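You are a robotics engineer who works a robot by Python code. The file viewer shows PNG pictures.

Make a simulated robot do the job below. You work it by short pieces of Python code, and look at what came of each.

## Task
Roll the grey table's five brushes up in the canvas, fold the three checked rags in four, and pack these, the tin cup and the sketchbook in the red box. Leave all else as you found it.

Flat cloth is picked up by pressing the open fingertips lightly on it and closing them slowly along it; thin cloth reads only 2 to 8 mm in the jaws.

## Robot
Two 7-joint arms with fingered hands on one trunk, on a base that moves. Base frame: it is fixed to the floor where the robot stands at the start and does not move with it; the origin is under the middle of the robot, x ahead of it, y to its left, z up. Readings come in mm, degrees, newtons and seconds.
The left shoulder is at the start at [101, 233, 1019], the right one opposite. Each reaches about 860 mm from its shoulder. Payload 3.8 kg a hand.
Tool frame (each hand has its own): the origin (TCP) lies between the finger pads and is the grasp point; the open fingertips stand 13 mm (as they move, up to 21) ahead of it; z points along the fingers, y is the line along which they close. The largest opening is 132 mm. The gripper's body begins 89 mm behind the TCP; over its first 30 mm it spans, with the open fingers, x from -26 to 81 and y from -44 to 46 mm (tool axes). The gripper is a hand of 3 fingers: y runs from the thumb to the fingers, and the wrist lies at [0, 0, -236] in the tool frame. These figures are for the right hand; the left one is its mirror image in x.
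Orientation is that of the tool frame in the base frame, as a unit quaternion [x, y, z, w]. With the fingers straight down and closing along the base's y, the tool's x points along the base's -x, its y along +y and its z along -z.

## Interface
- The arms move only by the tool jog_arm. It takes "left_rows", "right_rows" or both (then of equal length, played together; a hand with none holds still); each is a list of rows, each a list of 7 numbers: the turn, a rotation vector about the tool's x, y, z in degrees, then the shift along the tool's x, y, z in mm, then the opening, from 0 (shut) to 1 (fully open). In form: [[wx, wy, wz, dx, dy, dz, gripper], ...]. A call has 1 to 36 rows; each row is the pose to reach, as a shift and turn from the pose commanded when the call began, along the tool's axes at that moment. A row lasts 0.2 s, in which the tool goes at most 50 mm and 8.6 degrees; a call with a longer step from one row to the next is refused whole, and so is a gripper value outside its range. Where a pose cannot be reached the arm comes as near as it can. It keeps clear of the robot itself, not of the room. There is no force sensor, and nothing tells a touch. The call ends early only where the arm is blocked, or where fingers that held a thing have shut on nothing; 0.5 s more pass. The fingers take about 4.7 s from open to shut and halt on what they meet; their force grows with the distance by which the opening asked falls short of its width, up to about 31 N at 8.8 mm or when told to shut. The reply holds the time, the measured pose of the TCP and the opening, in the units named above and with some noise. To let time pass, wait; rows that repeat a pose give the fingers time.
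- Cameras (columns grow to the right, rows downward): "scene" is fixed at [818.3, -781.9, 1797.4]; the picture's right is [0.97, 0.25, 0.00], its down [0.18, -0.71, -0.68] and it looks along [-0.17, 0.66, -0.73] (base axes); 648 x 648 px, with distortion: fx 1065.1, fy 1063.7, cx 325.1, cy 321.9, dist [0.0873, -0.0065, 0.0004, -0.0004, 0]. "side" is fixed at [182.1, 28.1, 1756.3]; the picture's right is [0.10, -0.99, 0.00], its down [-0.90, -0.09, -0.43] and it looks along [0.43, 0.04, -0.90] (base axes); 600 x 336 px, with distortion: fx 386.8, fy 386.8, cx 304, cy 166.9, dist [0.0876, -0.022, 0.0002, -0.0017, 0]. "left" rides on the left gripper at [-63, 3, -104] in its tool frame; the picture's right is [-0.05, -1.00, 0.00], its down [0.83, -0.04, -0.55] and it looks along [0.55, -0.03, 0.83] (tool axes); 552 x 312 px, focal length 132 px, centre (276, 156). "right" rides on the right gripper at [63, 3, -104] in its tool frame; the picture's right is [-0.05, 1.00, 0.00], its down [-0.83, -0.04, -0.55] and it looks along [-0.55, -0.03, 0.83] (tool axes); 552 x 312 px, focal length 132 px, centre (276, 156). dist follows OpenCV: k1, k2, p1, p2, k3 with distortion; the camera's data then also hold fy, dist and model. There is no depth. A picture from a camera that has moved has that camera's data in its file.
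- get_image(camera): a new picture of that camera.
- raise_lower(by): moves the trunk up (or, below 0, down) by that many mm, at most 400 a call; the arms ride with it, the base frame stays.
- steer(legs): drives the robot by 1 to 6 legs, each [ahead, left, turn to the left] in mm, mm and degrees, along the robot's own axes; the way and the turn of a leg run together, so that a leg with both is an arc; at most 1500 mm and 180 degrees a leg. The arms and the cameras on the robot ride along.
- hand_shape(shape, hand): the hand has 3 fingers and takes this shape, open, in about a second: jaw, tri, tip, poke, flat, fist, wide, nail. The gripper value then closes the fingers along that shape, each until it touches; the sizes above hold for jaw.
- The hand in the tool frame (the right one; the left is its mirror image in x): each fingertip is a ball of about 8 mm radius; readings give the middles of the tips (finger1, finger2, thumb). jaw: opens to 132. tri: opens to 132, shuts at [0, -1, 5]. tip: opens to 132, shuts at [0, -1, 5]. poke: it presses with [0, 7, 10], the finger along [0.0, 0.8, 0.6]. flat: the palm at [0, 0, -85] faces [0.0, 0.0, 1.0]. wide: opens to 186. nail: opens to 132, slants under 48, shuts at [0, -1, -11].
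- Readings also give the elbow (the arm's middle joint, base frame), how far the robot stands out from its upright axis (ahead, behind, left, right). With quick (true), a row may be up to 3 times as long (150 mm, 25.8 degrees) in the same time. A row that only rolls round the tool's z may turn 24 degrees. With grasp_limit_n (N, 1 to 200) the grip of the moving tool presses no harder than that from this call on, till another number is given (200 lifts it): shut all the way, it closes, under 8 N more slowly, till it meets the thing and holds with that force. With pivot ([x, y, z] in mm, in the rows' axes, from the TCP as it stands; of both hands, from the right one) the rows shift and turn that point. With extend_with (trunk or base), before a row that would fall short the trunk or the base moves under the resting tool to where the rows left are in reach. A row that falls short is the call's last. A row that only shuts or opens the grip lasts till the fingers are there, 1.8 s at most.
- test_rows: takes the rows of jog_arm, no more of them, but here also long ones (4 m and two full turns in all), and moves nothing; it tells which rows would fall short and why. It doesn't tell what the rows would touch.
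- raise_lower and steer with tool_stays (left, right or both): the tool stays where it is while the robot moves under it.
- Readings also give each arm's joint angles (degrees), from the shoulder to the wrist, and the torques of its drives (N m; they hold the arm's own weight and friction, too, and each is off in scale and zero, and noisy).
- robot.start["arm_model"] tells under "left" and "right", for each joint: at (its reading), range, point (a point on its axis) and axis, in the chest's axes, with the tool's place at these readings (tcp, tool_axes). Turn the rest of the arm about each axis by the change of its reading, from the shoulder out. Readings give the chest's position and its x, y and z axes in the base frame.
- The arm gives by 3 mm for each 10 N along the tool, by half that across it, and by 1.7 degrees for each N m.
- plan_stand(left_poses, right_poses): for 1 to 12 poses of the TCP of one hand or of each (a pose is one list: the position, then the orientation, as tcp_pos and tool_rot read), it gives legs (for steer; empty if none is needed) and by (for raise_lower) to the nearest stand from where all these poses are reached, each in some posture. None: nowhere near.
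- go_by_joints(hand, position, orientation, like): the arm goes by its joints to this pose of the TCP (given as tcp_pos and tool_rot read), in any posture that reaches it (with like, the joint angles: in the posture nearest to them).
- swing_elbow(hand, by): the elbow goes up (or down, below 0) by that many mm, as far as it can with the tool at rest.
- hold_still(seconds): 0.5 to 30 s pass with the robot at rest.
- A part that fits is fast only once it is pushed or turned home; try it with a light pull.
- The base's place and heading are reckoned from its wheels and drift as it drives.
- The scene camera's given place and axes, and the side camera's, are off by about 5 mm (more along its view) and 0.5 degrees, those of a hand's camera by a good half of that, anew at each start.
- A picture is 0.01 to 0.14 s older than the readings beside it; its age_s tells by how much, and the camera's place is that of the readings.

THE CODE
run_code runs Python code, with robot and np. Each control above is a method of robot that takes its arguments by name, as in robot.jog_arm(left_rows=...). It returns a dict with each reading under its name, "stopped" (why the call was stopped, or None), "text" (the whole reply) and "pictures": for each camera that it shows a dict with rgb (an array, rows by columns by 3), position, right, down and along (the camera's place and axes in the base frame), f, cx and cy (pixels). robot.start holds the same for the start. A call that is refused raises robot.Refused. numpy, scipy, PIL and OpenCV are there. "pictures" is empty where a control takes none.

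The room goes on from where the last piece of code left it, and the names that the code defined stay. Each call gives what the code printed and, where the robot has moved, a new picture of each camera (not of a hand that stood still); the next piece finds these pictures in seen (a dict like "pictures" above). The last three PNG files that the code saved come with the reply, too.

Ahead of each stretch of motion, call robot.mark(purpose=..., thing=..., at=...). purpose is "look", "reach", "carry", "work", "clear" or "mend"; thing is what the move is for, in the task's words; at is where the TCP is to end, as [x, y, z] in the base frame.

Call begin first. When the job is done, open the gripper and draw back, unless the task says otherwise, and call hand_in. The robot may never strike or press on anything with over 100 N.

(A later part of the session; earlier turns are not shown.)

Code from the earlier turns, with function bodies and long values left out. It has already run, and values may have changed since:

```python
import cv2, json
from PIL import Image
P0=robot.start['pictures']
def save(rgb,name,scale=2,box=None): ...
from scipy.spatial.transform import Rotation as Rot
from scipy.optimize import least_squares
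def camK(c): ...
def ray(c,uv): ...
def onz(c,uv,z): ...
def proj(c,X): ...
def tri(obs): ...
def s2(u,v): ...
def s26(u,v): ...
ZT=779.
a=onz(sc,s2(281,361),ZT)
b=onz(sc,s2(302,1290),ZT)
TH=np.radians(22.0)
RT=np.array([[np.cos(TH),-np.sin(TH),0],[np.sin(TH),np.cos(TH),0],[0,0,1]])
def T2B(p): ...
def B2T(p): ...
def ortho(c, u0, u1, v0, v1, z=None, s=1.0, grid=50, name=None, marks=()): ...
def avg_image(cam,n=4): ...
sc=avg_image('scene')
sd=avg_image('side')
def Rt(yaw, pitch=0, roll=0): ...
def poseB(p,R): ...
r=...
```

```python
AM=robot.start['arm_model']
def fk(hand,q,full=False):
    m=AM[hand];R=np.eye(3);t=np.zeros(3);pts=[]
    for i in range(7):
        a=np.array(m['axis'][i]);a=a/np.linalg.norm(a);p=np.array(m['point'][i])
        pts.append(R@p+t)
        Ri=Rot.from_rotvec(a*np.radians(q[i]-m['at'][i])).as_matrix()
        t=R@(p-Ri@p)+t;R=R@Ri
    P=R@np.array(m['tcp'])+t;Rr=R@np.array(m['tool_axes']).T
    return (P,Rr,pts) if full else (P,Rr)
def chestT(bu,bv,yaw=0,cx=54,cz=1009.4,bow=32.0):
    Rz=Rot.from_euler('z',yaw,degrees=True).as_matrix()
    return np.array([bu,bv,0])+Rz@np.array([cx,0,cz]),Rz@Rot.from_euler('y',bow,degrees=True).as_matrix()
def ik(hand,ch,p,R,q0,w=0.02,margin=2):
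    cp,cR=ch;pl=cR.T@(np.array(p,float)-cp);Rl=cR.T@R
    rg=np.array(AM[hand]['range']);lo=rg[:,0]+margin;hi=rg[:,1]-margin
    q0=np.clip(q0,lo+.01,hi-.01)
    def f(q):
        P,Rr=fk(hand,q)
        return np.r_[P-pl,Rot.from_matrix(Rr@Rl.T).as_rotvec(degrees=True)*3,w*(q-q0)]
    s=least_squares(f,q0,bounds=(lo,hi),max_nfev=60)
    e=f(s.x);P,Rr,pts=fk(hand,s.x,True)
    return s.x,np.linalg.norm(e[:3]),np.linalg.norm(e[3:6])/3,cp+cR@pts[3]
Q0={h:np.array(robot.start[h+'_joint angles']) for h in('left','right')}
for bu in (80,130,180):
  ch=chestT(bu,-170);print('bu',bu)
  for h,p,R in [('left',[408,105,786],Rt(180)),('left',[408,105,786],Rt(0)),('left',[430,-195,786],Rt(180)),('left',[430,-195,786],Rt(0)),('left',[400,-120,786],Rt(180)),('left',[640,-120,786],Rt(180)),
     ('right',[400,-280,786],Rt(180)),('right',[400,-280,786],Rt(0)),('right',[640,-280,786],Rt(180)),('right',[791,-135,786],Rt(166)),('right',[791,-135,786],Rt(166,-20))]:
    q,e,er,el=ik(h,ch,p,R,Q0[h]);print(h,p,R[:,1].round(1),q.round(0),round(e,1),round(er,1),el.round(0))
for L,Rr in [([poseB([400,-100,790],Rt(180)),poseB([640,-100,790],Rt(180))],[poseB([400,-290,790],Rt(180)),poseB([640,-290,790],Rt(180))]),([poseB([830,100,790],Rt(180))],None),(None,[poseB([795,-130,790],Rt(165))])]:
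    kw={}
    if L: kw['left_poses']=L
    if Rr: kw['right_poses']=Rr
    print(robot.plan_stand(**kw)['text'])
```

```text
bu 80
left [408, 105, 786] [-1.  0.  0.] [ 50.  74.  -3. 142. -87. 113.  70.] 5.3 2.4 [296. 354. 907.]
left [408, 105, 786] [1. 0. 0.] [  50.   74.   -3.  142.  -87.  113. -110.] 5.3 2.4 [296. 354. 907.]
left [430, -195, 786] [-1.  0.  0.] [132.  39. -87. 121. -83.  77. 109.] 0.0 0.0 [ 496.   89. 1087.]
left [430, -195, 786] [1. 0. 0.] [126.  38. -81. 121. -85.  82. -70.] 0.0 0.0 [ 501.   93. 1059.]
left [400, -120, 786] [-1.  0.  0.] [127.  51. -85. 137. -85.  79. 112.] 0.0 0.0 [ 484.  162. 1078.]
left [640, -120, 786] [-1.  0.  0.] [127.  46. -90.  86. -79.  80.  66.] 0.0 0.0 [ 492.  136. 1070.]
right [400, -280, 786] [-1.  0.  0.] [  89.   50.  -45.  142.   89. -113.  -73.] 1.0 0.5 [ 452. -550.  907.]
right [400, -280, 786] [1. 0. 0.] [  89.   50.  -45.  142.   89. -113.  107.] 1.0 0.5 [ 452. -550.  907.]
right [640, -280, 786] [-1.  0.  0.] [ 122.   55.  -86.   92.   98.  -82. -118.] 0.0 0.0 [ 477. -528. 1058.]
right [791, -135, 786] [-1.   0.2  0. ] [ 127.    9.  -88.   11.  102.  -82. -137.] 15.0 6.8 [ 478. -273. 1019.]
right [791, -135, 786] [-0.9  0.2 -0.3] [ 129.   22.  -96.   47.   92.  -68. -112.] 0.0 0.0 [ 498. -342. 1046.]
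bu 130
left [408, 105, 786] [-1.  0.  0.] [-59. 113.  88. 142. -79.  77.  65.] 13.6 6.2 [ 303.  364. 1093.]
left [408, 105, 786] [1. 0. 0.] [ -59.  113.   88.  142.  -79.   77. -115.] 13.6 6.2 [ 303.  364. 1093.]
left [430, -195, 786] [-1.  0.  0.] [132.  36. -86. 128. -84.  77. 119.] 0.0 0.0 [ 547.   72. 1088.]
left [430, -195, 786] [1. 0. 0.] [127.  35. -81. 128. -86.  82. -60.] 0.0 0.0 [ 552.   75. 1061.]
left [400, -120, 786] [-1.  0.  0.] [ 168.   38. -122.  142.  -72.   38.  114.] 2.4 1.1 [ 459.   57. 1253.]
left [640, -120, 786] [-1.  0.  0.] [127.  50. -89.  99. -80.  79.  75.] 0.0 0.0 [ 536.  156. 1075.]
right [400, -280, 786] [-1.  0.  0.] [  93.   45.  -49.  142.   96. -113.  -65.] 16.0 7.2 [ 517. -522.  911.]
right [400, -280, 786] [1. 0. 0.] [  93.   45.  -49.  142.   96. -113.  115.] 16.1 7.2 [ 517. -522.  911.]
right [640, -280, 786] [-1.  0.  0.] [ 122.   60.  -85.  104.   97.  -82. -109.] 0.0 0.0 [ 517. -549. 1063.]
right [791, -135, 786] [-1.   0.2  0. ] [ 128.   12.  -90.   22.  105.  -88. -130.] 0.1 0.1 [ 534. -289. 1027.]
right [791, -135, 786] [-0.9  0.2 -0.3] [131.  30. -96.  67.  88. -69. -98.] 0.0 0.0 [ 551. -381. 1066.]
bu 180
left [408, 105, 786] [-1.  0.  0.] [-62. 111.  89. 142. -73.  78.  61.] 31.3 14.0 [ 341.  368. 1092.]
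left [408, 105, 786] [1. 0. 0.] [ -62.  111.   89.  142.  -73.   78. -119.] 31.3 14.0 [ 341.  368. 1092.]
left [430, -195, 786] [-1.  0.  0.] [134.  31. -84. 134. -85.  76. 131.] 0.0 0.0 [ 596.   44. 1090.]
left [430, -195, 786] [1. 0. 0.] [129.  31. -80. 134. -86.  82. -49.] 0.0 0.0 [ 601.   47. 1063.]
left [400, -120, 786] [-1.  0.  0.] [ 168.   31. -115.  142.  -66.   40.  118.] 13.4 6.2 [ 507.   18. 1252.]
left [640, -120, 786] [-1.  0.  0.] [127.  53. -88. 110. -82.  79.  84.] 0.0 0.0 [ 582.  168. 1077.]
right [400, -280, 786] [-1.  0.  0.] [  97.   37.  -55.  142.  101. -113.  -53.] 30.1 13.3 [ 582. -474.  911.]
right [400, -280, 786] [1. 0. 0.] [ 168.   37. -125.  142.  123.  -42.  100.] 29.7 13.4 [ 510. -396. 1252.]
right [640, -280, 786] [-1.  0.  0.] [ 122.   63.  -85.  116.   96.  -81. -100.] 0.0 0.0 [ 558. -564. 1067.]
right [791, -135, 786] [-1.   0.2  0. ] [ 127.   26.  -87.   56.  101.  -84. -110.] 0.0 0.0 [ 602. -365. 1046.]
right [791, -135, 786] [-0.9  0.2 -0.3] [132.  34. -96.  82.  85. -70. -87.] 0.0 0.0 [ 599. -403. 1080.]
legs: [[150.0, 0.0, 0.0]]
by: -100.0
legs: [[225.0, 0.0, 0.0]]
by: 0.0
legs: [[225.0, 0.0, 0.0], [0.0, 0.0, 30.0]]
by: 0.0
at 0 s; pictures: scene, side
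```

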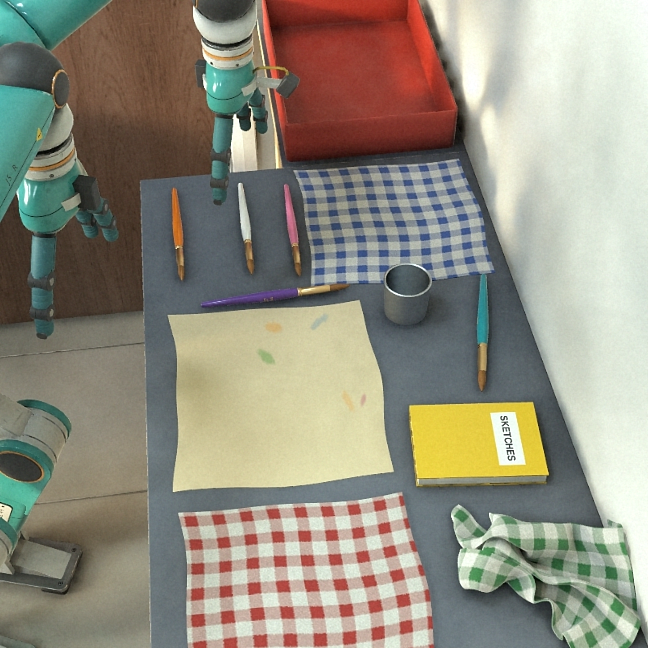

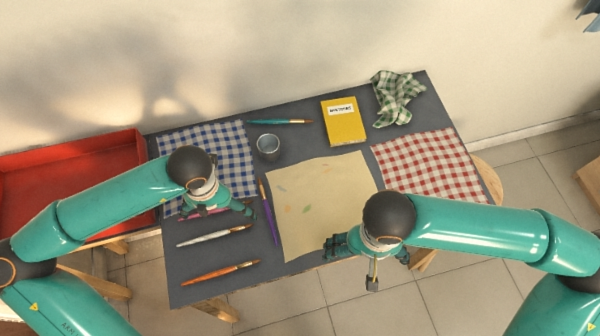

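```python
S=dict(robot.start)
def upd(r):
    global S
    S={**S,**{k:v for k,v in r.items() if k!='pictures'}}
    if r.get('stopped'): print('STOPPED:',r['stopped'])
    return r
def pose(h,r=None):
    r=r or S
    return B2T(r[h+'_tcp_pos']),RT.T@Rot.from_quat(r[h+'_tool_rot']).as_matrix()
def base():
    x,y,h=S['robot x, y, heading'];p=B2T([x,y,0]);return p[0],p[1],h-22.0
def chest():
    return B2T(S['chest position']),RT.T@np.array(S['chest axes']).T
def status(hs=('left','right')):
    print('t',S['t'],'base',np.round(base(),1),'chest',chest()[0],'bow',round(np.degrees(np.arcsin(-chest()[1][2,0])),1),S['trunk travel left (down, up)'])
    for h in hs:
        p,R=pose(h);print(h,p,'y',np.round(R[:,1],2).tolist(),'z',np.round(R[:,2],2).tolist(),'w',S[h+'_grip_width'],'q',S[h+'_joint angles'],'tips',S[h+'_fingertips'])
def leg_to(u,v,yaw=0):
    bu,bv,bh=base();d=yaw-bh
    D=Rot.from_euler('z',-(bh+d/2),degrees=True).apply([u-bu,v-bv,0])
    k=np.sinc(np.radians(d/2)/np.pi)
    return [float(D[0]/k),float(D[1]/k),float(d)]
robot.mark(purpose='reach',thing='brushes',at=T2B([560,50,944]).tolist())
lg=leg_to(135,-195);print(lg)
r=upd(robot.steer(legs=[lg]));print(r['text']);status()
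```

```text
[170.8402002720912, -166.4856836736226, 21.7]
t: 2.2
left_tcp_pos: [517.0, 266.6, 943.9]
left_tool_rot: [-0.187, 0.982, 0.002, 0.004]
left_grip_width: 131.9
left_shape: jaw
left_fingertips: [[-12.2, 73.9, 5.0], [12.2, 74.3, 5.5], [-0.4, -75.3, 3.7]]
left_joint angles: [134.7, 88.9, -77.1, 116.8, -66.1, 98.3, -30.1]
left_joint torques: [10.81, 1.72, 6.94, -2.15, -0.19, -0.14, -0.05]
left_elbow: [269.9, 425.2, 1124.8]
right_tcp_pos: [560.4, -57.3, 1009.7]
right_tool_rot: [-0.187, 0.982, 0.0, 0.001]
right_grip_width: 131.9
right_shape: jaw
right_fingertips: [[12.3, 73.1, 5.7], [-12.4, 74.5, 4.8], [-0.5, -74.7, 3.9]]
right_joint angles: [149.0, 61.1, -72.2, 115.2, 126.5, -97.6, 0.9]
right_joint torques: [11.45, 1.55, 5.23, -2.93, -0.05, 0.01, 0.05]
right_elbow: [649.9, -338.1, 1188.9]
trunk travel left (down, up): [-308.0, 173.0]
robot x, y, heading: [200.2, -124.4, 21.6]
stands out: [530.0, 290.0, 560.0, 420.0]
chest position: [246.5, -107.4, 1009.4]
chest axes: [[0.7906, 0.3074, -0.5296], [-0.3628, 0.9319, -0.0007], [0.4933, 0.1927, 0.8483]]
t 2.2 base [ 139.  -190.3   -0.4] chest [ 188.3 -191.9 1009.4] bow 32.0 [-308.0, 173.0]
left [579.2  53.5 943.9] y [0.01, 1.0, 0.0] z [0.01, 0.0, -1.0] w 131.9 q [134.7, 88.9, -77.1, 116.8, -66.1, 98.3, -30.1] tips [[-12.2, 73.9, 5.0], [12.2, 74.3, 5.5], [-0.4, -75.3, 3.7]]
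right [ 498.1 -263.1 1009.7] y [0.01, 1.0, -0.0] z [0.0, -0.0, -1.0] w 131.9 q [149.0, 61.1, -72.2, 115.2, 126.5, -97.6, 0.9] tips [[12.3, 73.1, 5.7], [-12.4, 74.5, 4.8], [-0.5, -74.7, 3.9]]
at 2 s; pictures: scene, right, left, side
```

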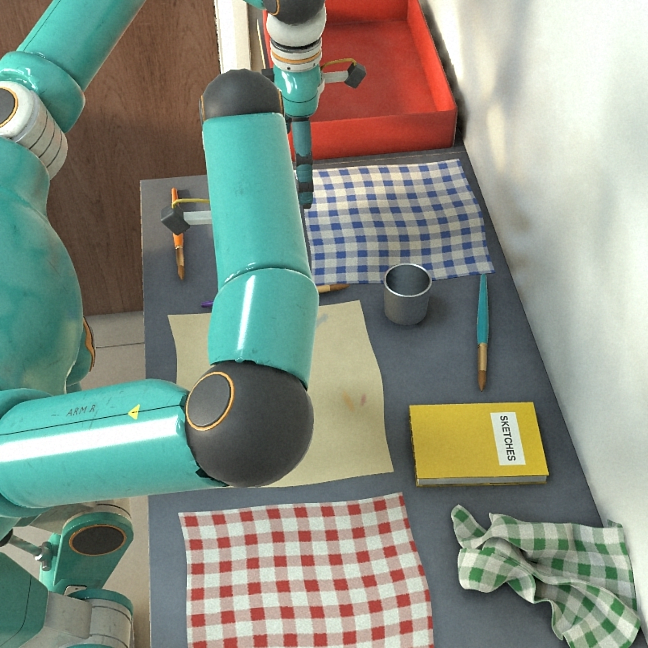

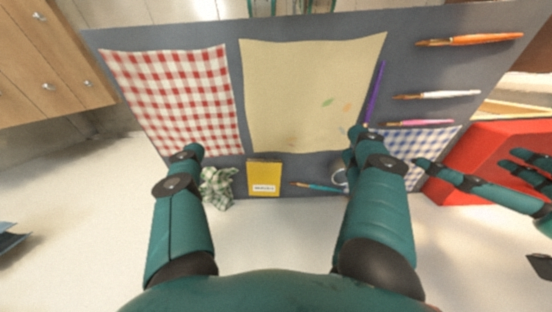

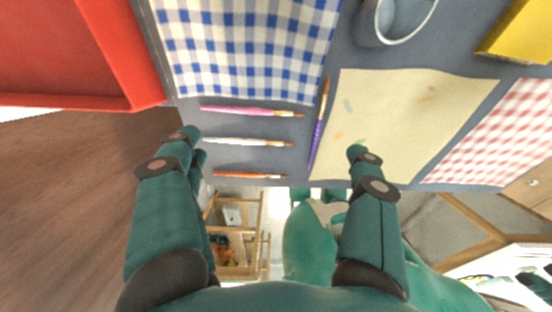

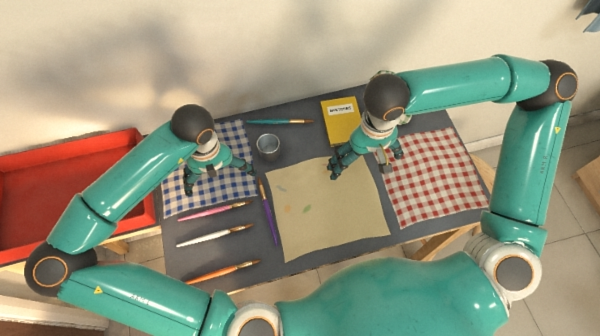

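```python
def tips(h,r=None):
    r=r or S
    p=np.array(r[h+'_tcp_pos']);R=Rot.from_quat(r[h+'_tool_rot']).as_matrix()
    return p+np.array(r[h+'_fingertips'])@R.T
def crop_marks(c,X,name=None,half=40,scale=6,rad=8,center=None):
    px=proj(c,X);m=px.mean(0) if center is None else np.array(center)
    x0,y0=int(m[0]-half),int(m[1]-half)
    im=np.array(Image.fromarray(c['rgb']).crop((x0,y0,x0+2*half,y0+2*half)).resize((2*half*scale,)*2,Image.LANCZOS))
    for q,x in zip(px,np.atleast_2d(X)):
        rr=rad*c['f']/((x-c['position'])@c['along'])*scale
        cv2.circle(im,(int((q[0]+.5-x0)*scale),int((q[1]+.5-y0)*scale)),int(rr),(255,255,0),1,cv2.LINE_AA)
    if name: Image.fromarray(im).save(name)
    return im
L=avg_image('left');Rr=avg_image('right');sd1=avg_image('side');sc1=avg_image('scene')
print(robot.get_image(camera='left').keys())
a=crop_marks(sd1,tips('left'),half=50,scale=5);b=crop_marks(sd1,tips('right'),half=50,scale=5);c=crop_marks(sc1,tips('left'),half=50,scale=5)
Image.fromarray(np.hstack([a,b,c])).save('m.png')
ortho(L,340,760,-380,250,s=2,name='o1.png');ortho(Rr,340,860,-650,250,s=1.6,name='o2.png');
```

```text
dict_keys(['stopped', 'text', 'taken', 'pictures'])
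at 2 s; pictures: m.png, o1.png, o2.png
```

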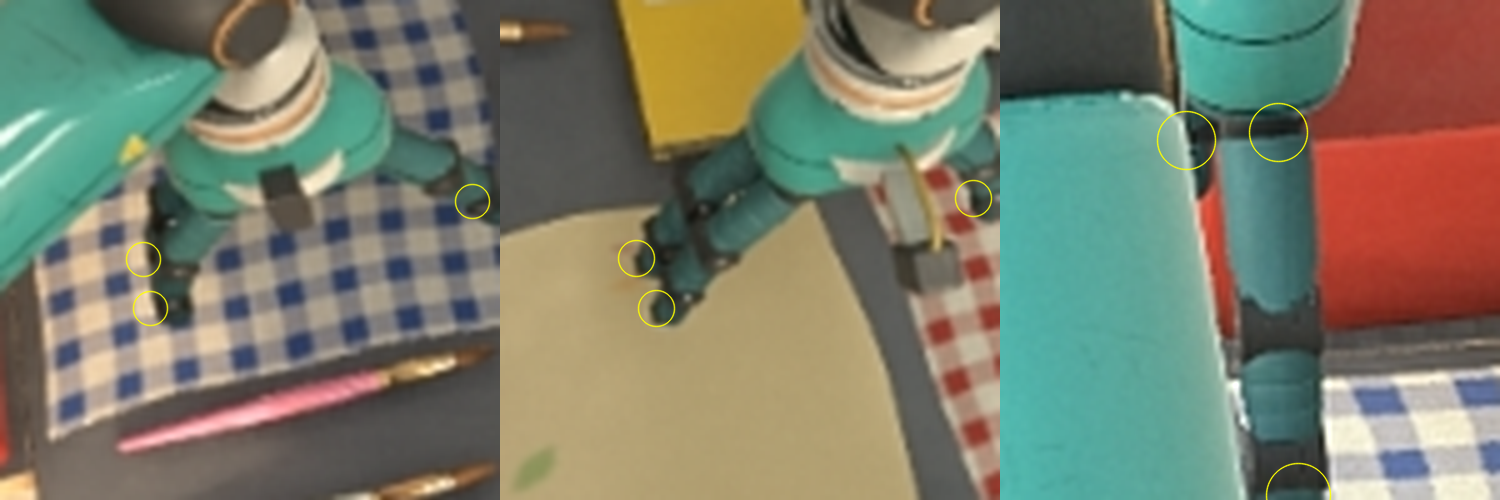

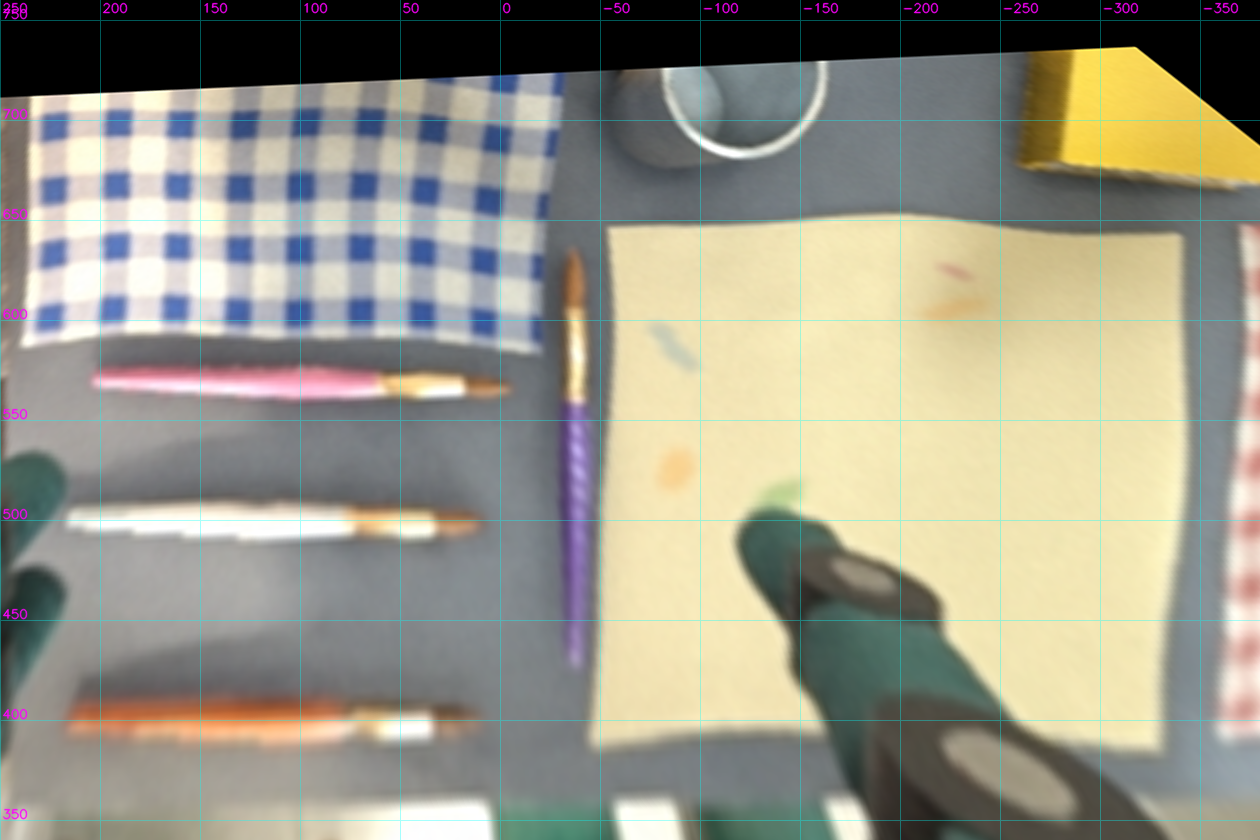

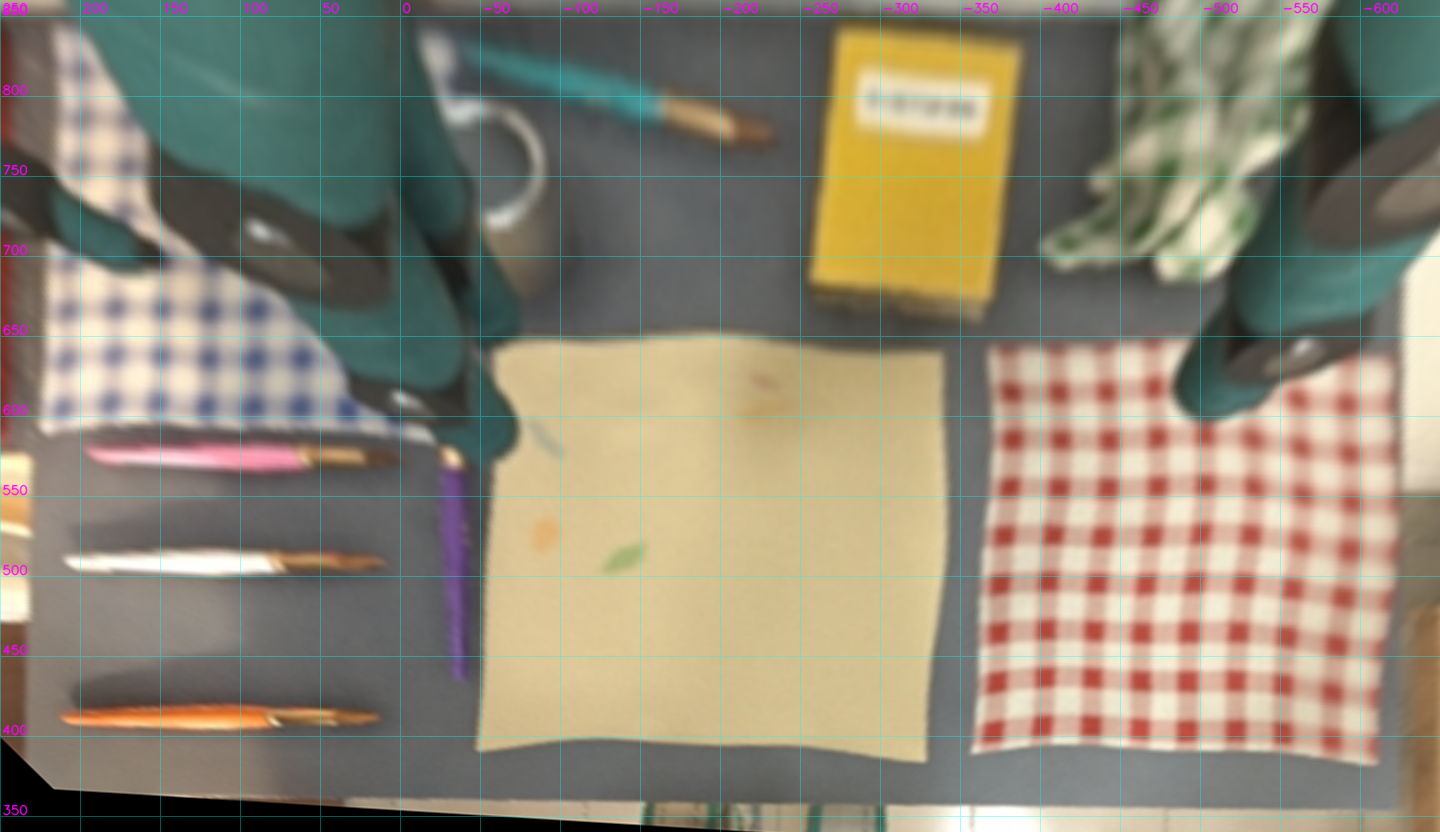

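```python
def patch(c,u,v,z,half,s=1.0):
    return ortho(c,u-half,u+half,v-half,v+half,z=z,s=s,grid=0)
def match(cref,c,u,v,z,half=22,srch=14,s=2.0,blur=2.0,guess=(0,0)):
    a=patch(cref,u,v,z,half,s).astype(np.float32);b=patch(c,u+guess[0],v+guess[1],z,half+srch,s).astype(np.float32)
    a=cv2.GaussianBlur(a,(0,0),blur*s*0.6);b=cv2.GaussianBlur(b,(0,0),s*0.6)
    m=cv2.matchTemplate(b,a,cv2.TM_CCOEFF_NORMED);_,mx,_,(x,y)=cv2.minMaxLoc(m)
    if x in(0,m.shape[1]-1) or y in (0,m.shape[0]-1): return None,0
    dx=.5*(m[y,x-1]-m[y,x+1])/(m[y,x-1]-2*m[y,x]+m[y,x+1]);dy=.5*(m[y-1,x]-m[y+1,x])/(m[y-1,x]-2*m[y,x]+m[y+1,x])
    return np.array([u+guess[0]-((y+dy)/s-srch),v+guess[1]-((x+dx)/s-srch)]),mx
LM={'cNL':(389,-53),'cNR':(386,-329),'cFL':(643,-59),'cFR':(639,-336),'green':(510,-142),'orng':(524,-93),'blu':(583,-90),'rNL':(392,-359),'rFL':(643,-365),
 'bNL':(586,223),'bNR':(582,-25),'bFL':(838,217),'bFR':(833,-31),'b1':(660,100),'b2':(620,160),'b3':(620,40),'r1':(450,-420),'r2':(560,-450),'r3':(600,-490),'r4':(430,-490),'b4':(780,30)}
views={'sd0':sd,'L0':P0['left'],'R0':P0['right'],'L1':L,'R1':Rr}
OBS=[]
for k,(u,v) in LM.items():
    OBS.append(('sc',k,proj(sc,T2B([u,v,ZT]))[0]));line=k+' '
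    for n,c in views.items():
        px=proj(c,T2B([u,v,ZT]))[0]
        if not(12<px[0]<c['rgb'].shape[1]-12 and 12<px[1]<c['rgb'].shape[0]-12): continue
        m,q=match(sc,c,u,v,ZT,half=18,srch=16)
        if q>0.85:
            OBS.append((n,k,proj(c,T2B([m[0],m[1],ZT]))[0]));line+=f' {n}:{np.round(m-[u,v],1)}({q:.2f})'
    print(line)
a=crop_marks(L,tips('left'),half=130,scale=5,center=(276,170));Image.fromarray(a[350:950]).save('m.png')
a=crop_marks(Rr,tips('right'),half=130,scale=5,center=(276,170));Image.fromarray(a[350:950]).save('m2.png')
```

```text
cNL  sd0:[-2.2  0.7](0.99) L0:[0.8 2. ](0.99) R0:[0.2 0.4](0.99) L1:[-2.4  7.4](0.98) R1:[1.5 4.4](0.99)
cNR  L0:[ 0.1 -9.6](0.99) R0:[-2.8 -4.9](0.98) L1:[-0.5 -0.7](0.97) R1:[-1.6  1. ](0.99)
cFL  sd0:[-1.8 -1.8](0.99) L1:[4.4 4.7](0.99) R1:[1.2 1.4](0.93)
cFR  sd0:[-3.  -3.3](0.99) R0:[ 0.7 -8.6](0.95) L1:[ 4.3 -4.6](0.99) R1:[ 1.2 -3.2](0.97)
green  sd0:[-2.6 -0.5](0.99) L0:[ 4.2 -2.3](0.99) R0:[ 0.6 -2.7](0.98) R1:[1.5 1.6](0.98)
orng  sd0:[-2.  -0.8](0.98) L0:[ 4.9 -1.1](0.97) L1:[1.6 4.4](0.94) R1:[2.4 1.3](0.91)
blu  sd0:[-2.2 -1.3](0.96) L1:[2.2 3.4](0.94)
rNL  L0:[  0.8 -11.1](0.86) R0:[-2.7 -4.6](0.89) R1:[-2.  1.](0.97)
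rFL  sd0:[-3.9 -3.3](0.97) L1:[ 5.1 -5.4](0.94) R1:[ 0.3 -2.2](0.92)
bNL  sd0:[-1.  -1.4](0.92) L0:[ 7.1 11.4](0.96) R0:[ 4.  -3.3](0.87) L1:[ 2.  15.6](0.88) R1:[4.9 1.1](0.89)
bNR 
bFL  sd0:[-2.3 -4.6](0.98) R0:[ 2.9 -9.1](0.91) R1:[ 2.  -2.4](0.87)
bFR  sd0:[-2.1 -4.2](0.97) R1:[ 4.5 -3.5](0.93)
b1  L1:[ 4.8 10.6](0.96) R1:[3.7 0.7](0.93)
b2  L0:[8.9 8.4](0.99) R0:[ 3.9 -3.9](0.96) L1:[ 2.8 13. ](0.95) R1:[4.7 0.8](0.95)
b3  L1:[3.  7.8](0.94)
r1  R0:[-1.9 -5.6](0.95) L1:[ 1.5 -0.6](0.94) R1:[-1.7  0.2](0.98)
r2  sd0:[-3.9 -2.8](0.98) R0:[-1.9 -8.2](0.94) L1:[ 2.8 -4.1](0.95) R1:[-1.5 -2.2](0.97)
r3  sd0:[-3.9 -3. ](0.98) R0:[-1.5 -9.1](0.93)
r4  R0:[-2.5 -6.8](0.93) L1:[ 1.8 -1.4](0.93) R1:[-2.6 -0.9](0.99)
b4  sd0:[-1.9 -3.6](0.99)
at 2 s; pictures: m.png, m2.png
```

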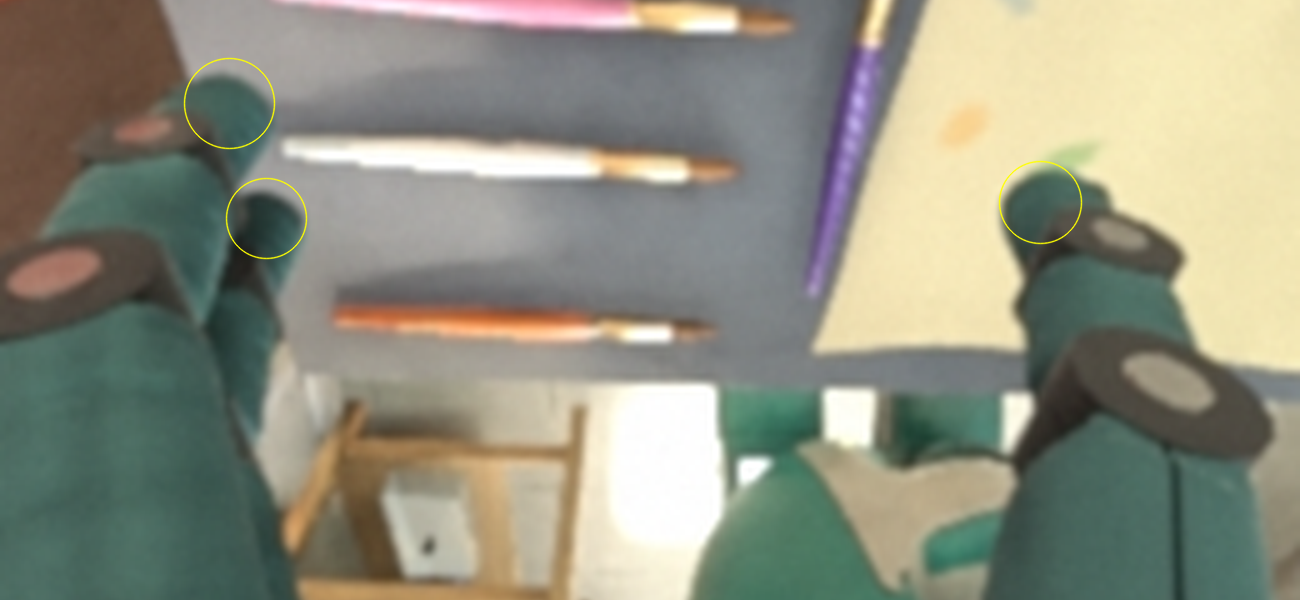

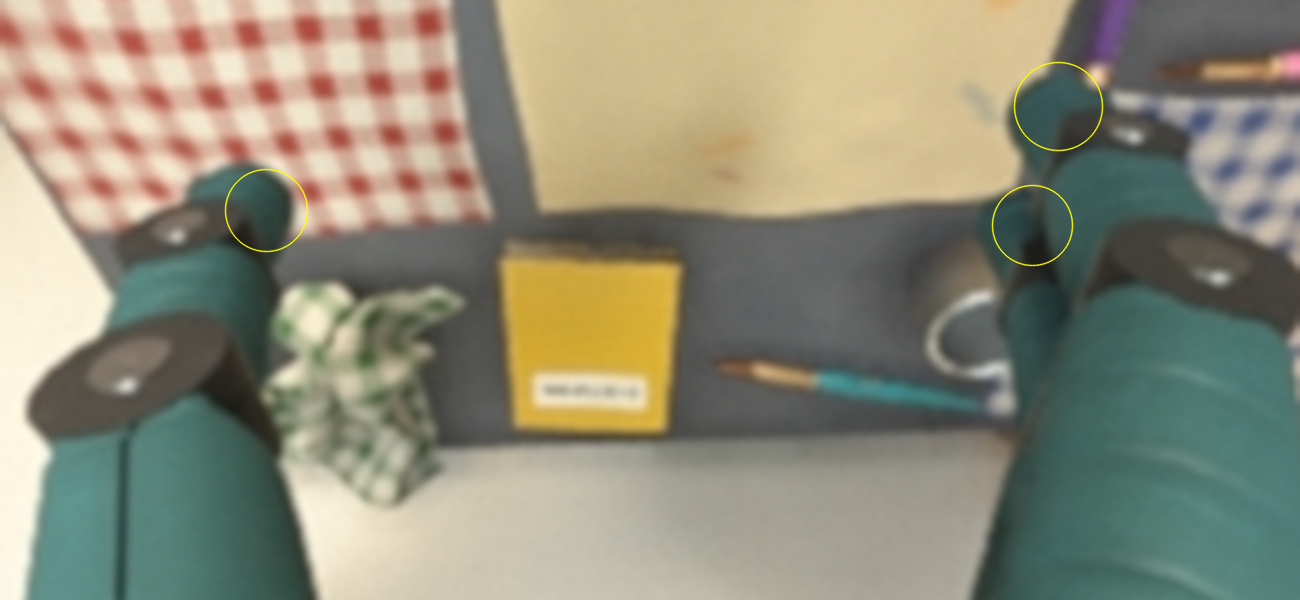

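```python
def pert(c,dt,dr):  # shift (base frame) and turn (base frame, deg) of a camera
    c=dict(c);R=Rot.from_rotvec(dr,degrees=True).as_matrix()
    for k in('right','down','along'): c[k]=R@np.array(c[k],float)
    c['position']=np.array(c['position'],float)+dt;return c
def pertl(c,dt,dr): # in the camera's own axes
    R=np.array([c['right'],c['down'],c['along']]).T
    return pert(c,R@dt,R@dr)
def odo(c,o,b): # o: du,dv,dyaw about base point b (base frame)
    R=Rot.from_euler('z',o[2],degrees=True).as_matrix();p=np.array(c['position'],float)
    return pert(c,(R@(p-b)+b+T2B([o[0],o[1],0]))-p,[0,0,o[2]])
keys=sorted({k for _,k,_ in OBS});b1=np.array([200.2,-124.4,0])
def cams(x):
    return {'sc':pertl(sc,x[0:3],x[3:6]),'sd0':pertl(sd,x[6:9],x[9:12]),'L0':pertl(P0['left'],x[12:15],x[15:18]),'R0':pertl(P0['right'],x[18:21],x[21:24]),
      'L1':odo(pertl(L,x[12:15],x[15:18]),x[24:27],b1),'R1':odo(pertl(Rr,x[18:21],x[21:24]),x[24:27],b1)}
sig=np.array([3,3,6,.4,.4,.4]*2+[3,3,3,.5,.5,.5]*2+[8,8,.8])
def res(x):
    C=cams(x);z=x[27];out=[]
    for n,k,uv in OBS:
        i=keys.index(k);X=T2B([x[28+2*i],x[29+2*i],z]);out.append((proj(C[n],X)[0]-uv)/0.3)
    return np.r_[np.concatenate(out),x[:27]/sig]
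x0=np.r_[np.zeros(27),ZT,np.array([LM[k] for k in keys],float).ravel()]
sol=least_squares(res,x0,loss='soft_l1');x=sol.x
np.set_printoptions(precision=2)
for n,i in(('sc',0),('sd',6),('L',12),('R',18)): print(n,x[i:i+6])
print('odo',x[24:27],'z',x[27],'rms px',np.sqrt(np.mean(res(x)[:-27]**2))*.3)
print({k:x[28+2*i:30+2*i].round(1).tolist() for i,k in enumerate(keys)})
print('sd z',np.sqrt(np.linalg.inv(sol.jac.T@sol.jac)[27,27]))
np.set_printoptions(precision=1)
```

```text
sc [ 0.31 -0.77 -0.01  0.14 -0.08  0.39]
sd [ 0.35 -0.95 -2.23  0.04 -0.22  0.03]
L [ 2.83 -1.48  5.71 -0.81  0.02  0.32]
R [ 2.03  0.26 -2.09  0.12  0.47 -0.23]
odo [ 0.27 -2.19 -0.1 ] z 783.6203888332977 rms px 0.1800358686620148
{'b1': [659.4, 101.3], 'b2': [619.9, 161.5], 'b3': [619.1, 41.3], 'b4': [778.7, 29.9], 'bFL': [837.1, 216.3], 'bFR': [831.2, -31.7], 'bNL': [586.2, 225.1], 'bNR': [581.0, -23.3], 'blu': [581.6, -88.4], 'cFL': [641.7, -57.4], 'cFR': [636.3, -335.0], 'cNL': [388.0, -49.0], 'cNR': [384.0, -326.9], 'green': [508.6, -139.3], 'orng': [523.0, -90.7], 'r1': [447.6, -417.3], 'r2': [557.0, -448.2], 'r3': [596.9, -488.4], 'r4': [427.4, -487.3], 'rFL': [640.4, -364.0], 'rNL': [390.0, -356.7]}
sd z 3.1941574194081066
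at 2 s; pictures: none, as the robot has not moved
```

```python
CAL={'scene':(x[0:3].copy(),x[3:6].copy()),'side':(x[6:9].copy(),x[9:12].copy())}
LMT={k:x[28+2*i:30+2*i].copy() for i,k in enumerate(keys)}
SC0=pertl(sc,*CAL['scene']);SD0=pertl(sd,*CAL['side'])
ZT=782.
OFF={'left':np.array([0.,2,0]),'right':np.array([0.,2,0])}   # told = true + OFF (table frame)
def cam(name,n=3):
    c=avg_image(name,n)
    if name in CAL: return pertl(c,*CAL[name])
    return pert(c,-T2B(OFF[name]),np.zeros(3))
CMD={h:[*pose(h),132.] for h in('left','right')}
def cur(h): return CMD[h][0]-OFF[h],CMD[h][1],CMD[h][2]
def sync(hs=('left','right')):
    for h in hs: CMD[h][0],CMD[h][1]=pose(h)
def plan(wps,T=0.5,hold=0):
    # wps: list of dicts {'left':(p,R,g),'right':(p,R,g),'v':mm/s,'t':min seconds}; None keeps the last value
    hs=[h for h in('left','right') if any(h in w for w in wps)]
    st={h:np.r_[CMD[h][0],0,0,0,CMD[h][2]] for h in hs};K=[np.concatenate([st[h] for h in hs])];ts=[0.]
    for w in wps:
        d=w.get('t',0.02)
        for h in hs:
            if h not in w: continue
            p,R,g=(list(w[h])+[None,None])[:3];n=st[h].copy()
            if p is not None: n[:3]=np.array(p,float)+OFF[h]
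            if R is not None: n[3:6]=Rot.from_matrix(CMD[h][1].T@R).as_rotvec(degrees=True)
            if g is not None: n[6]=g
            d=max(d,np.linalg.norm(n[:3]-st[h][:3])/w.get('v',220),np.linalg.norm(n[3:6]-st[h][3:6])/41.,abs(n[6]-st[h][6])/w.get('gv',28.))
            st[h]=n
        K.append(np.concatenate([st[h] for h in hs]));ts.append(ts[-1]+d)
    K=np.array(K);ts=np.array(ts);N=max(1,int(np.ceil((ts[-1]+T)/0.2-0.3)));tt=np.arange(1,N+1)/N*(ts[-1]+T)
    sub=np.linspace(-T,0,21)
    Q=np.array([[np.interp(t+sub,ts,K[:,j]).mean() for j in range(K.shape[1])] for t in tt]);Q[-1]=K[-1]
    Q=np.vstack([Q]+[Q[-1:]]*hold)
    return {h:[(q[7*i:7*i+3],CMD[h][1]@Rot.from_rotvec(q[7*i+3:7*i+6],degrees=True).as_matrix(),q[7*i+6]) for q in Q] for i,h in enumerate(hs)}
def torows(h,seq):
    p0,R0,_=CMD[h]
    return [[*map(float,Rot.from_matrix(R0.T@R).as_rotvec(degrees=True)),*map(float,R0.T@(p-p0)),float(np.clip(g/132.,0,1))] for p,R,g in seq]
def test(wps,**k):
    P=plan(wps,**k);n=len(next(iter(P.values())));idx=np.unique(np.linspace(0,n-1,min(n,36)).round().astype(int))
    r=robot.test_rows(**{h+'_rows':torows(h,[s[i] for i in idx]) for h,s in P.items()});print(n,'rows:',r['text']);return r
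TIPLOG=[]
def go(wps,T=0.5,hold=0,free=True,quiet=False,**kw):
    P=plan(wps,T,hold);n=len(next(iter(P.values())));nc=int(np.ceil(n/36));cuts=np.linspace(0,n,nc+1).round().astype(int)
    for a,b in zip(cuts[:-1],cuts[1:]):
        r=upd(robot.jog_arm(**{h+'_rows':torows(h,s[a:b]) for h,s in P.items()},**kw))
        for h,s in P.items():
            CMD[h]=[s[b-1][0].copy(),s[b-1][1].copy(),float(s[b-1][2])]
            TIPLOG.append((h,S[h+'_shape'],CMD[h][2],S[h+'_grip_width'],S[h+'_fingertips']))
        if r.get('stopped'):
            print(r['text']);sync(P.keys());break
    for h in P:
        p,R=pose(h);e=p-CMD[h][0];er=Rot.from_matrix(R@CMD[h][1].T).as_rotvec(degrees=True)
        if not quiet: print(f"t={S['t']} rows={n}",h,'at',p-OFF[h],'err',e,er,'w',S[h+'_grip_width'],'tips',S[h+'_fingertips'],'q',S[h+'_joint angles'])
        if free:
            CMD[h][0]=CMD[h][0]+.3*e;CMD[h][1]=Rot.from_rotvec(.3*er,degrees=True).as_matrix()@CMD[h][1]
    return r
def mark(purpose,thing,p): robot.mark(purpose=purpose,thing=thing,at=[float(a) for a in T2B(p)])
def px2T(c,uv,z): return B2T(onz(c,uv,z))
BR={}
for k,(a,b) in {'orange':((349,376),(364,560)),'white':((481,367),(504,548)),'pink':((572,368),(599,552)),'purple':((402,611),(698,571)),'teal':((967,549),(964,781))}.items():
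    A=px2T(SC0,s2(*a),ZT+5);B=px2T(SC0,s2(*b),ZT+6);BR[k]=(A,B);d=B-A
    print(k,A,B,'mid',(A+B)/2,'len',round(np.linalg.norm(d),1),'dir',round(np.degrees(np.arctan2(d[1],d[0])),1))
wps=[{'left':([789,-138,880],Rt(-14.4),50),'right':([360,-600,950],None,50)},{'left':([789,-138,800],None,36)}]
test(wps)
ch=chest()
for p,R in [([789,-138,793],Rt(-14.4)),([789,-138,793],Rt(165.6)),([516,-140,793],Rt(88)),([516,-140,793],Rt(-92)),([408,105,793],Rt(0))]:
    print(ik('left',ch,p,R,np.array(S['left_joint angles'])))
print(ik('right',ch,[360,-600,950],Rt(90),np.array(S['right_joint angles'])))
```

```text
orange [407.8 204.6 787. ] [409.6   9.1 788. ] mid [408.7 106.9 787.5] len 195.5 dir -89.5
white [504.5 201.3 787. ] [503.9   7.3 788. ] mid [504.2 104.3 787.5] len 194.1 dir -90.2
pink [570.9 190.7 787. ] [567.1  -5.7 788. ] mid [569.   92.5 787.5] len 196.4 dir -91.1
purple [432.  -41.4 787. ] [630.6 -33.3 788. ] mid [531.3 -37.3 787.5] len 198.7 dir 2.3
teal [813.8 -37.5 787. ] [ 763.5 -235.9  788. ] mid [ 788.7 -136.7  787.5] len 204.6 dir -104.2
20 rows: every row is in reach
left fingertips at the last pose, as now bent (base frame): [[858.0, 167.0, 794.0], [855.0, 191.0, 794.0], [709.0, 159.0, 795.0]]
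right fingertips at the last pose, as now bent (base frame): [[519.0, -356.0, 945.0], [542.0, -347.0, 945.0], [585.0, -490.0, 945.0]]
(array([ 123.8,   35.7,  -83.9,   54.4,  -81.5,   87. , -148.4]), np.float64(0.02947905496646325), np.float64(0.013898553715917007), array([ 561.2,   55.6, 1040.7]))
(array([126.4,  35.8, -89.8,  54.3, -76.5,  84.3,  31. ]), np.float64(0.01178537620322422), np.float64(0.005444323428774554), array([ 560.2,   53.3, 1052.2]))
(array([125.3,  54.8, -83.1, 126.8, -83.6,  81.1,   7.6]), np.float64(0.005925474055031611), np.float64(0.0032333617697716988), array([ 536.3,  155.3, 1072.4]))
(array([ 168. ,   41.2, -133.3,  125.5,  -57. ,   39.2,  170. ]), np.float64(0.4821022875897961), np.float64(0.4807738851226458), array([ 468.2,   55.6, 1250.2]))
(array([ -58.9,  106.2,   88.3,  142. ,  -77.2,   78.3, -121.6]), np.float64(14.496048655056121), np.float64(6.55693641714618), array([ 276.9,  352. , 1094.9]))
(array([ 141. ,  141.1,  -72.3,  139.2,  124.3, -113. ,  -56.3]), np.float64(0.014607616919161131), np.float64(0.003740749295959228), array([ 124. , -728.3, 1054.7]))
at 2 s; pictures: scene, side
```

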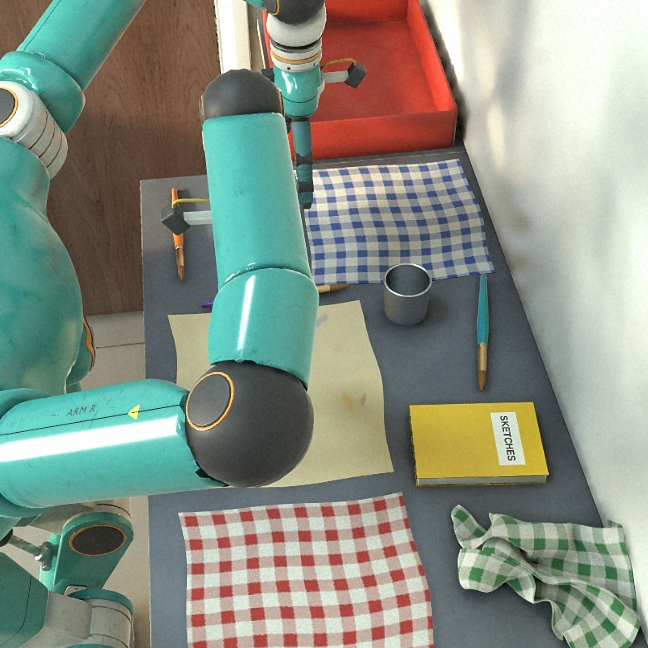

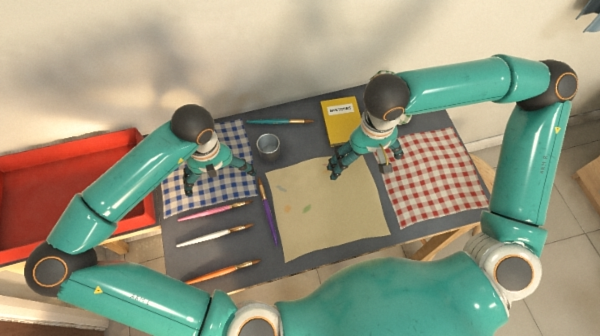

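```python
mark('reach','teal brush',[789,-137,830])
r=go([{'left':([789,-137,895],Rt(-14.2),50),'right':([400,-650,930],None,50)},{'left':([789,-137,830],None,34),'v':150}])
status()
L2=cam('left');sc2=cam('scene')
ortho(L2,700,870,-260,-20,z=ZT+7,s=4,grid=20,name='o1.png',marks=[[788.7,-136.7]])
a=crop_marks(sc2,tips('left')-T2B(OFF['left']),half=60,scale=7,name='m.png')
```

```text
t=6.6 rows=20 left at [ 790.  -137.7  829.3] err [ 1.  -0.7 -0.7] [ 0.2 -0.1  0.1] w 31.0 tips [[-12.5, 23.9, 4.7], [12.0, 23.7, 4.8], [-0.1, -25.0, 4.9]] q [124.8, 36.2, -78.2, 53.7, -84.2, 92.5, -148.6]
t=6.6 rows=20 right at [ 400.  -650.9  929.2] err [-0.  -0.9 -0.8] [0. 0. 0.] w 50.0 tips [[11.8, 31.6, 5.0], [-12.7, 32.3, 4.3], [-0.3, -34.5, 3.1]] q [131.6, 140.4, -77.1, 130.4, 114.5, -105.3, -68.3]
t 6.6 base [ 139.4 -190.8   -0.4] chest [ 189.4 -192.8 1009.5] bow 32.0 [-308.0, 173.0]
left [ 790.  -135.7  829.3] y [0.97, -0.24, 0.0] z [0.0, 0.0, -1.0] w 31.0 q [124.8, 36.2, -78.2, 53.7, -84.2, 92.5, -148.6] tips [[-12.5, 23.9, 4.7], [12.0, 23.7, 4.8], [-0.1, -25.0, 4.9]]
right [ 400.  -648.9  929.2] y [0.01, 1.0, -0.0] z [0.0, -0.0, -1.0] w 50.0 q [131.6, 140.4, -77.1, 130.4, 114.5, -105.3, -68.3] tips [[11.8, 31.6, 5.0], [-12.7, 32.3, 4.3], [-0.3, -34.5, 3.1]]
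at 7 s; pictures: scene, right, left, side, o1.png, m.png
```

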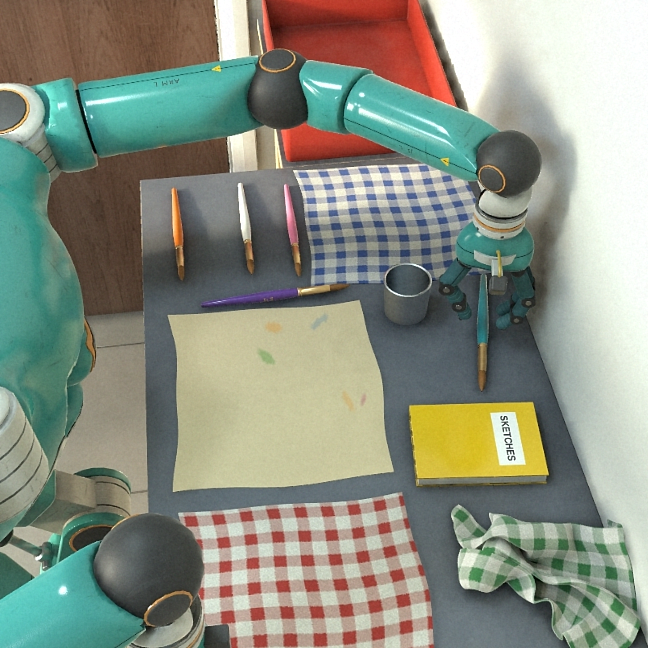

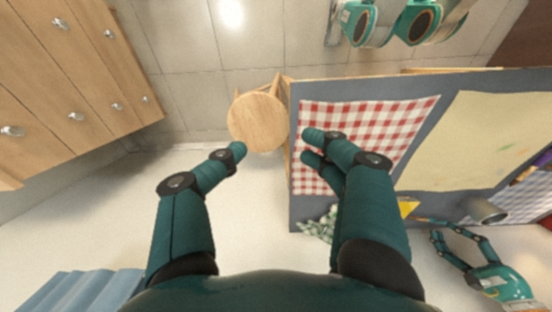

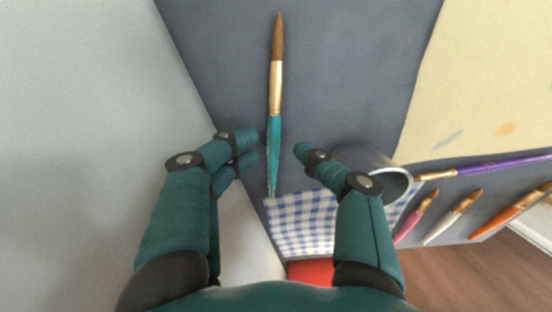

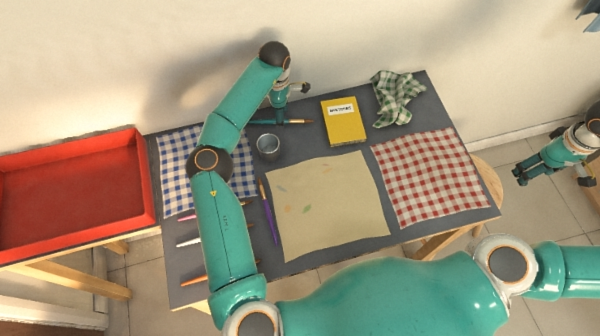

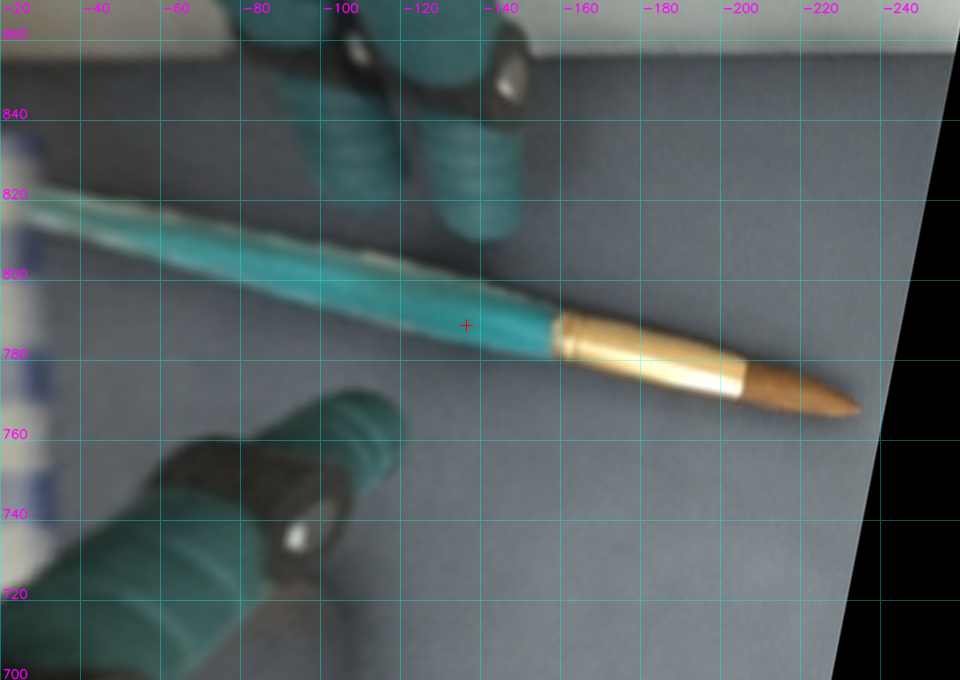

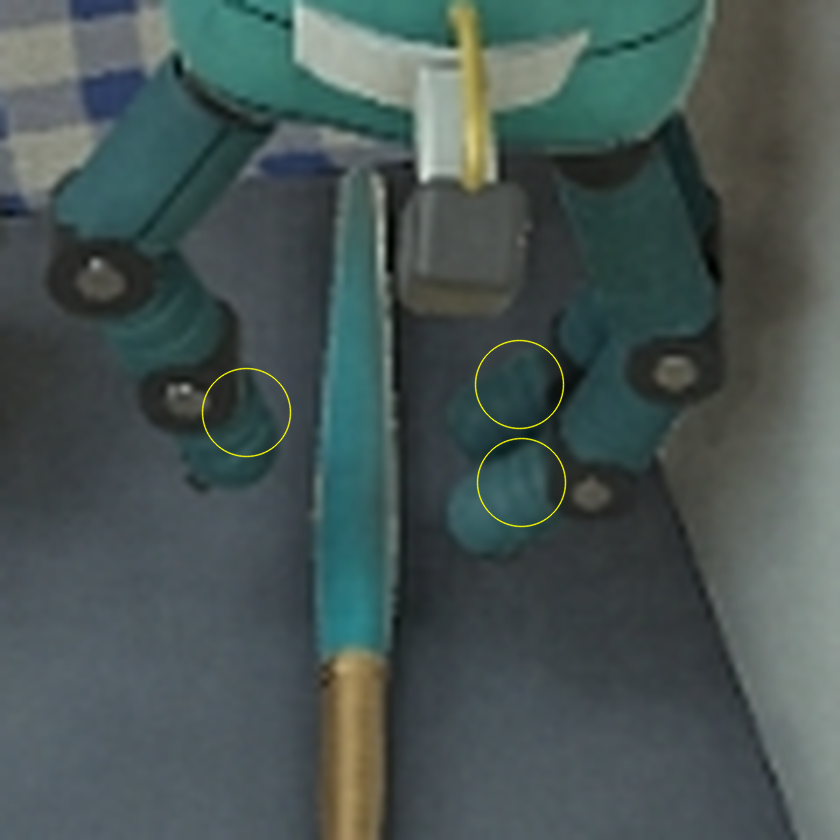

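```python
def locate(c,pts,ref=None,z=783.5,half=14,srch=14,qmin=0.85,verbose=True,rotsig=0.5):
    ref=ref or SC0;O=[]
    for (u,v) in pts:
        X=T2B([u,v,z]);px=proj(c,X)[0]
        if not(10<px[0]<c['rgb'].shape[1]-10 and 10<px[1]<c['rgb'].shape[0]-10): continue
        m,q=match(ref,c,u,v,z,half=half,srch=srch)
        if q>qmin:
            O.append((X,proj(c,T2B([m[0],m[1],z]))[0]))
            if verbose: print((round(u),round(v)),m-[u,v],round(q,2),end='; ')
    f=lambda y:np.r_[np.concatenate([(proj(pert(c,T2B(y[:3]),y[3:]),X)[0]-uv)/.4 for X,uv in O]),y[:3]/15,y[3:]/rotsig]
    s=least_squares(f,np.zeros(6),loss='soft_l1')
    print('\ncamera true - assumed (table frame):',s.x[:3],'rot',s.x[3:].round(2).tolist(),'n',len(O),'rms',round(float(np.sqrt(np.mean(s.fun[:-6]**2))*.4),2))
    return s.x
y=locate(L2,[LMT[k] for k in('cFL','blu','orng','green','bFR','b4')]+[(800,-15),(770,10),(615,-228),(820,20)])
y=locate(L2,[(783,-160),(773,-205),(765,-230)],z=788.5,half=12,srch=10)
a=crop_marks(L2,tips('left')-T2B(OFF['left']),half=50,scale=9,name='m.png')
```

```text
(582, -88) [-4.   4.9] 0.97; (523, -91) [-5.3  4.1] 0.96; (831, -32) [7.  9.7] 0.99; (779, 30) [ 3.9 11.3] 0.98; (800, -15) [ 5.3 10.7] 0.98; (770, 10) [ 3.7 10.6] 0.98; (820, 20) [ 5.4 11.4] 0.96; 
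camera true - assumed (table frame): [-3.4 -1.2 -7.4] rot [0.02, 0.4, -0.16] n 7 rms 0.13
(783, -160) [3.3 2.1] 0.94; (773, -205) [ 2.6 -2. ] 0.87; (765, -230) [5.  3.6] 0.95; 
camera true - assumed (table frame): [-3.9 -2.5  4.1] rot [-0.14, -0.01, -0.54] n 3 rms 2.89
at 7 s; pictures: m.png
```

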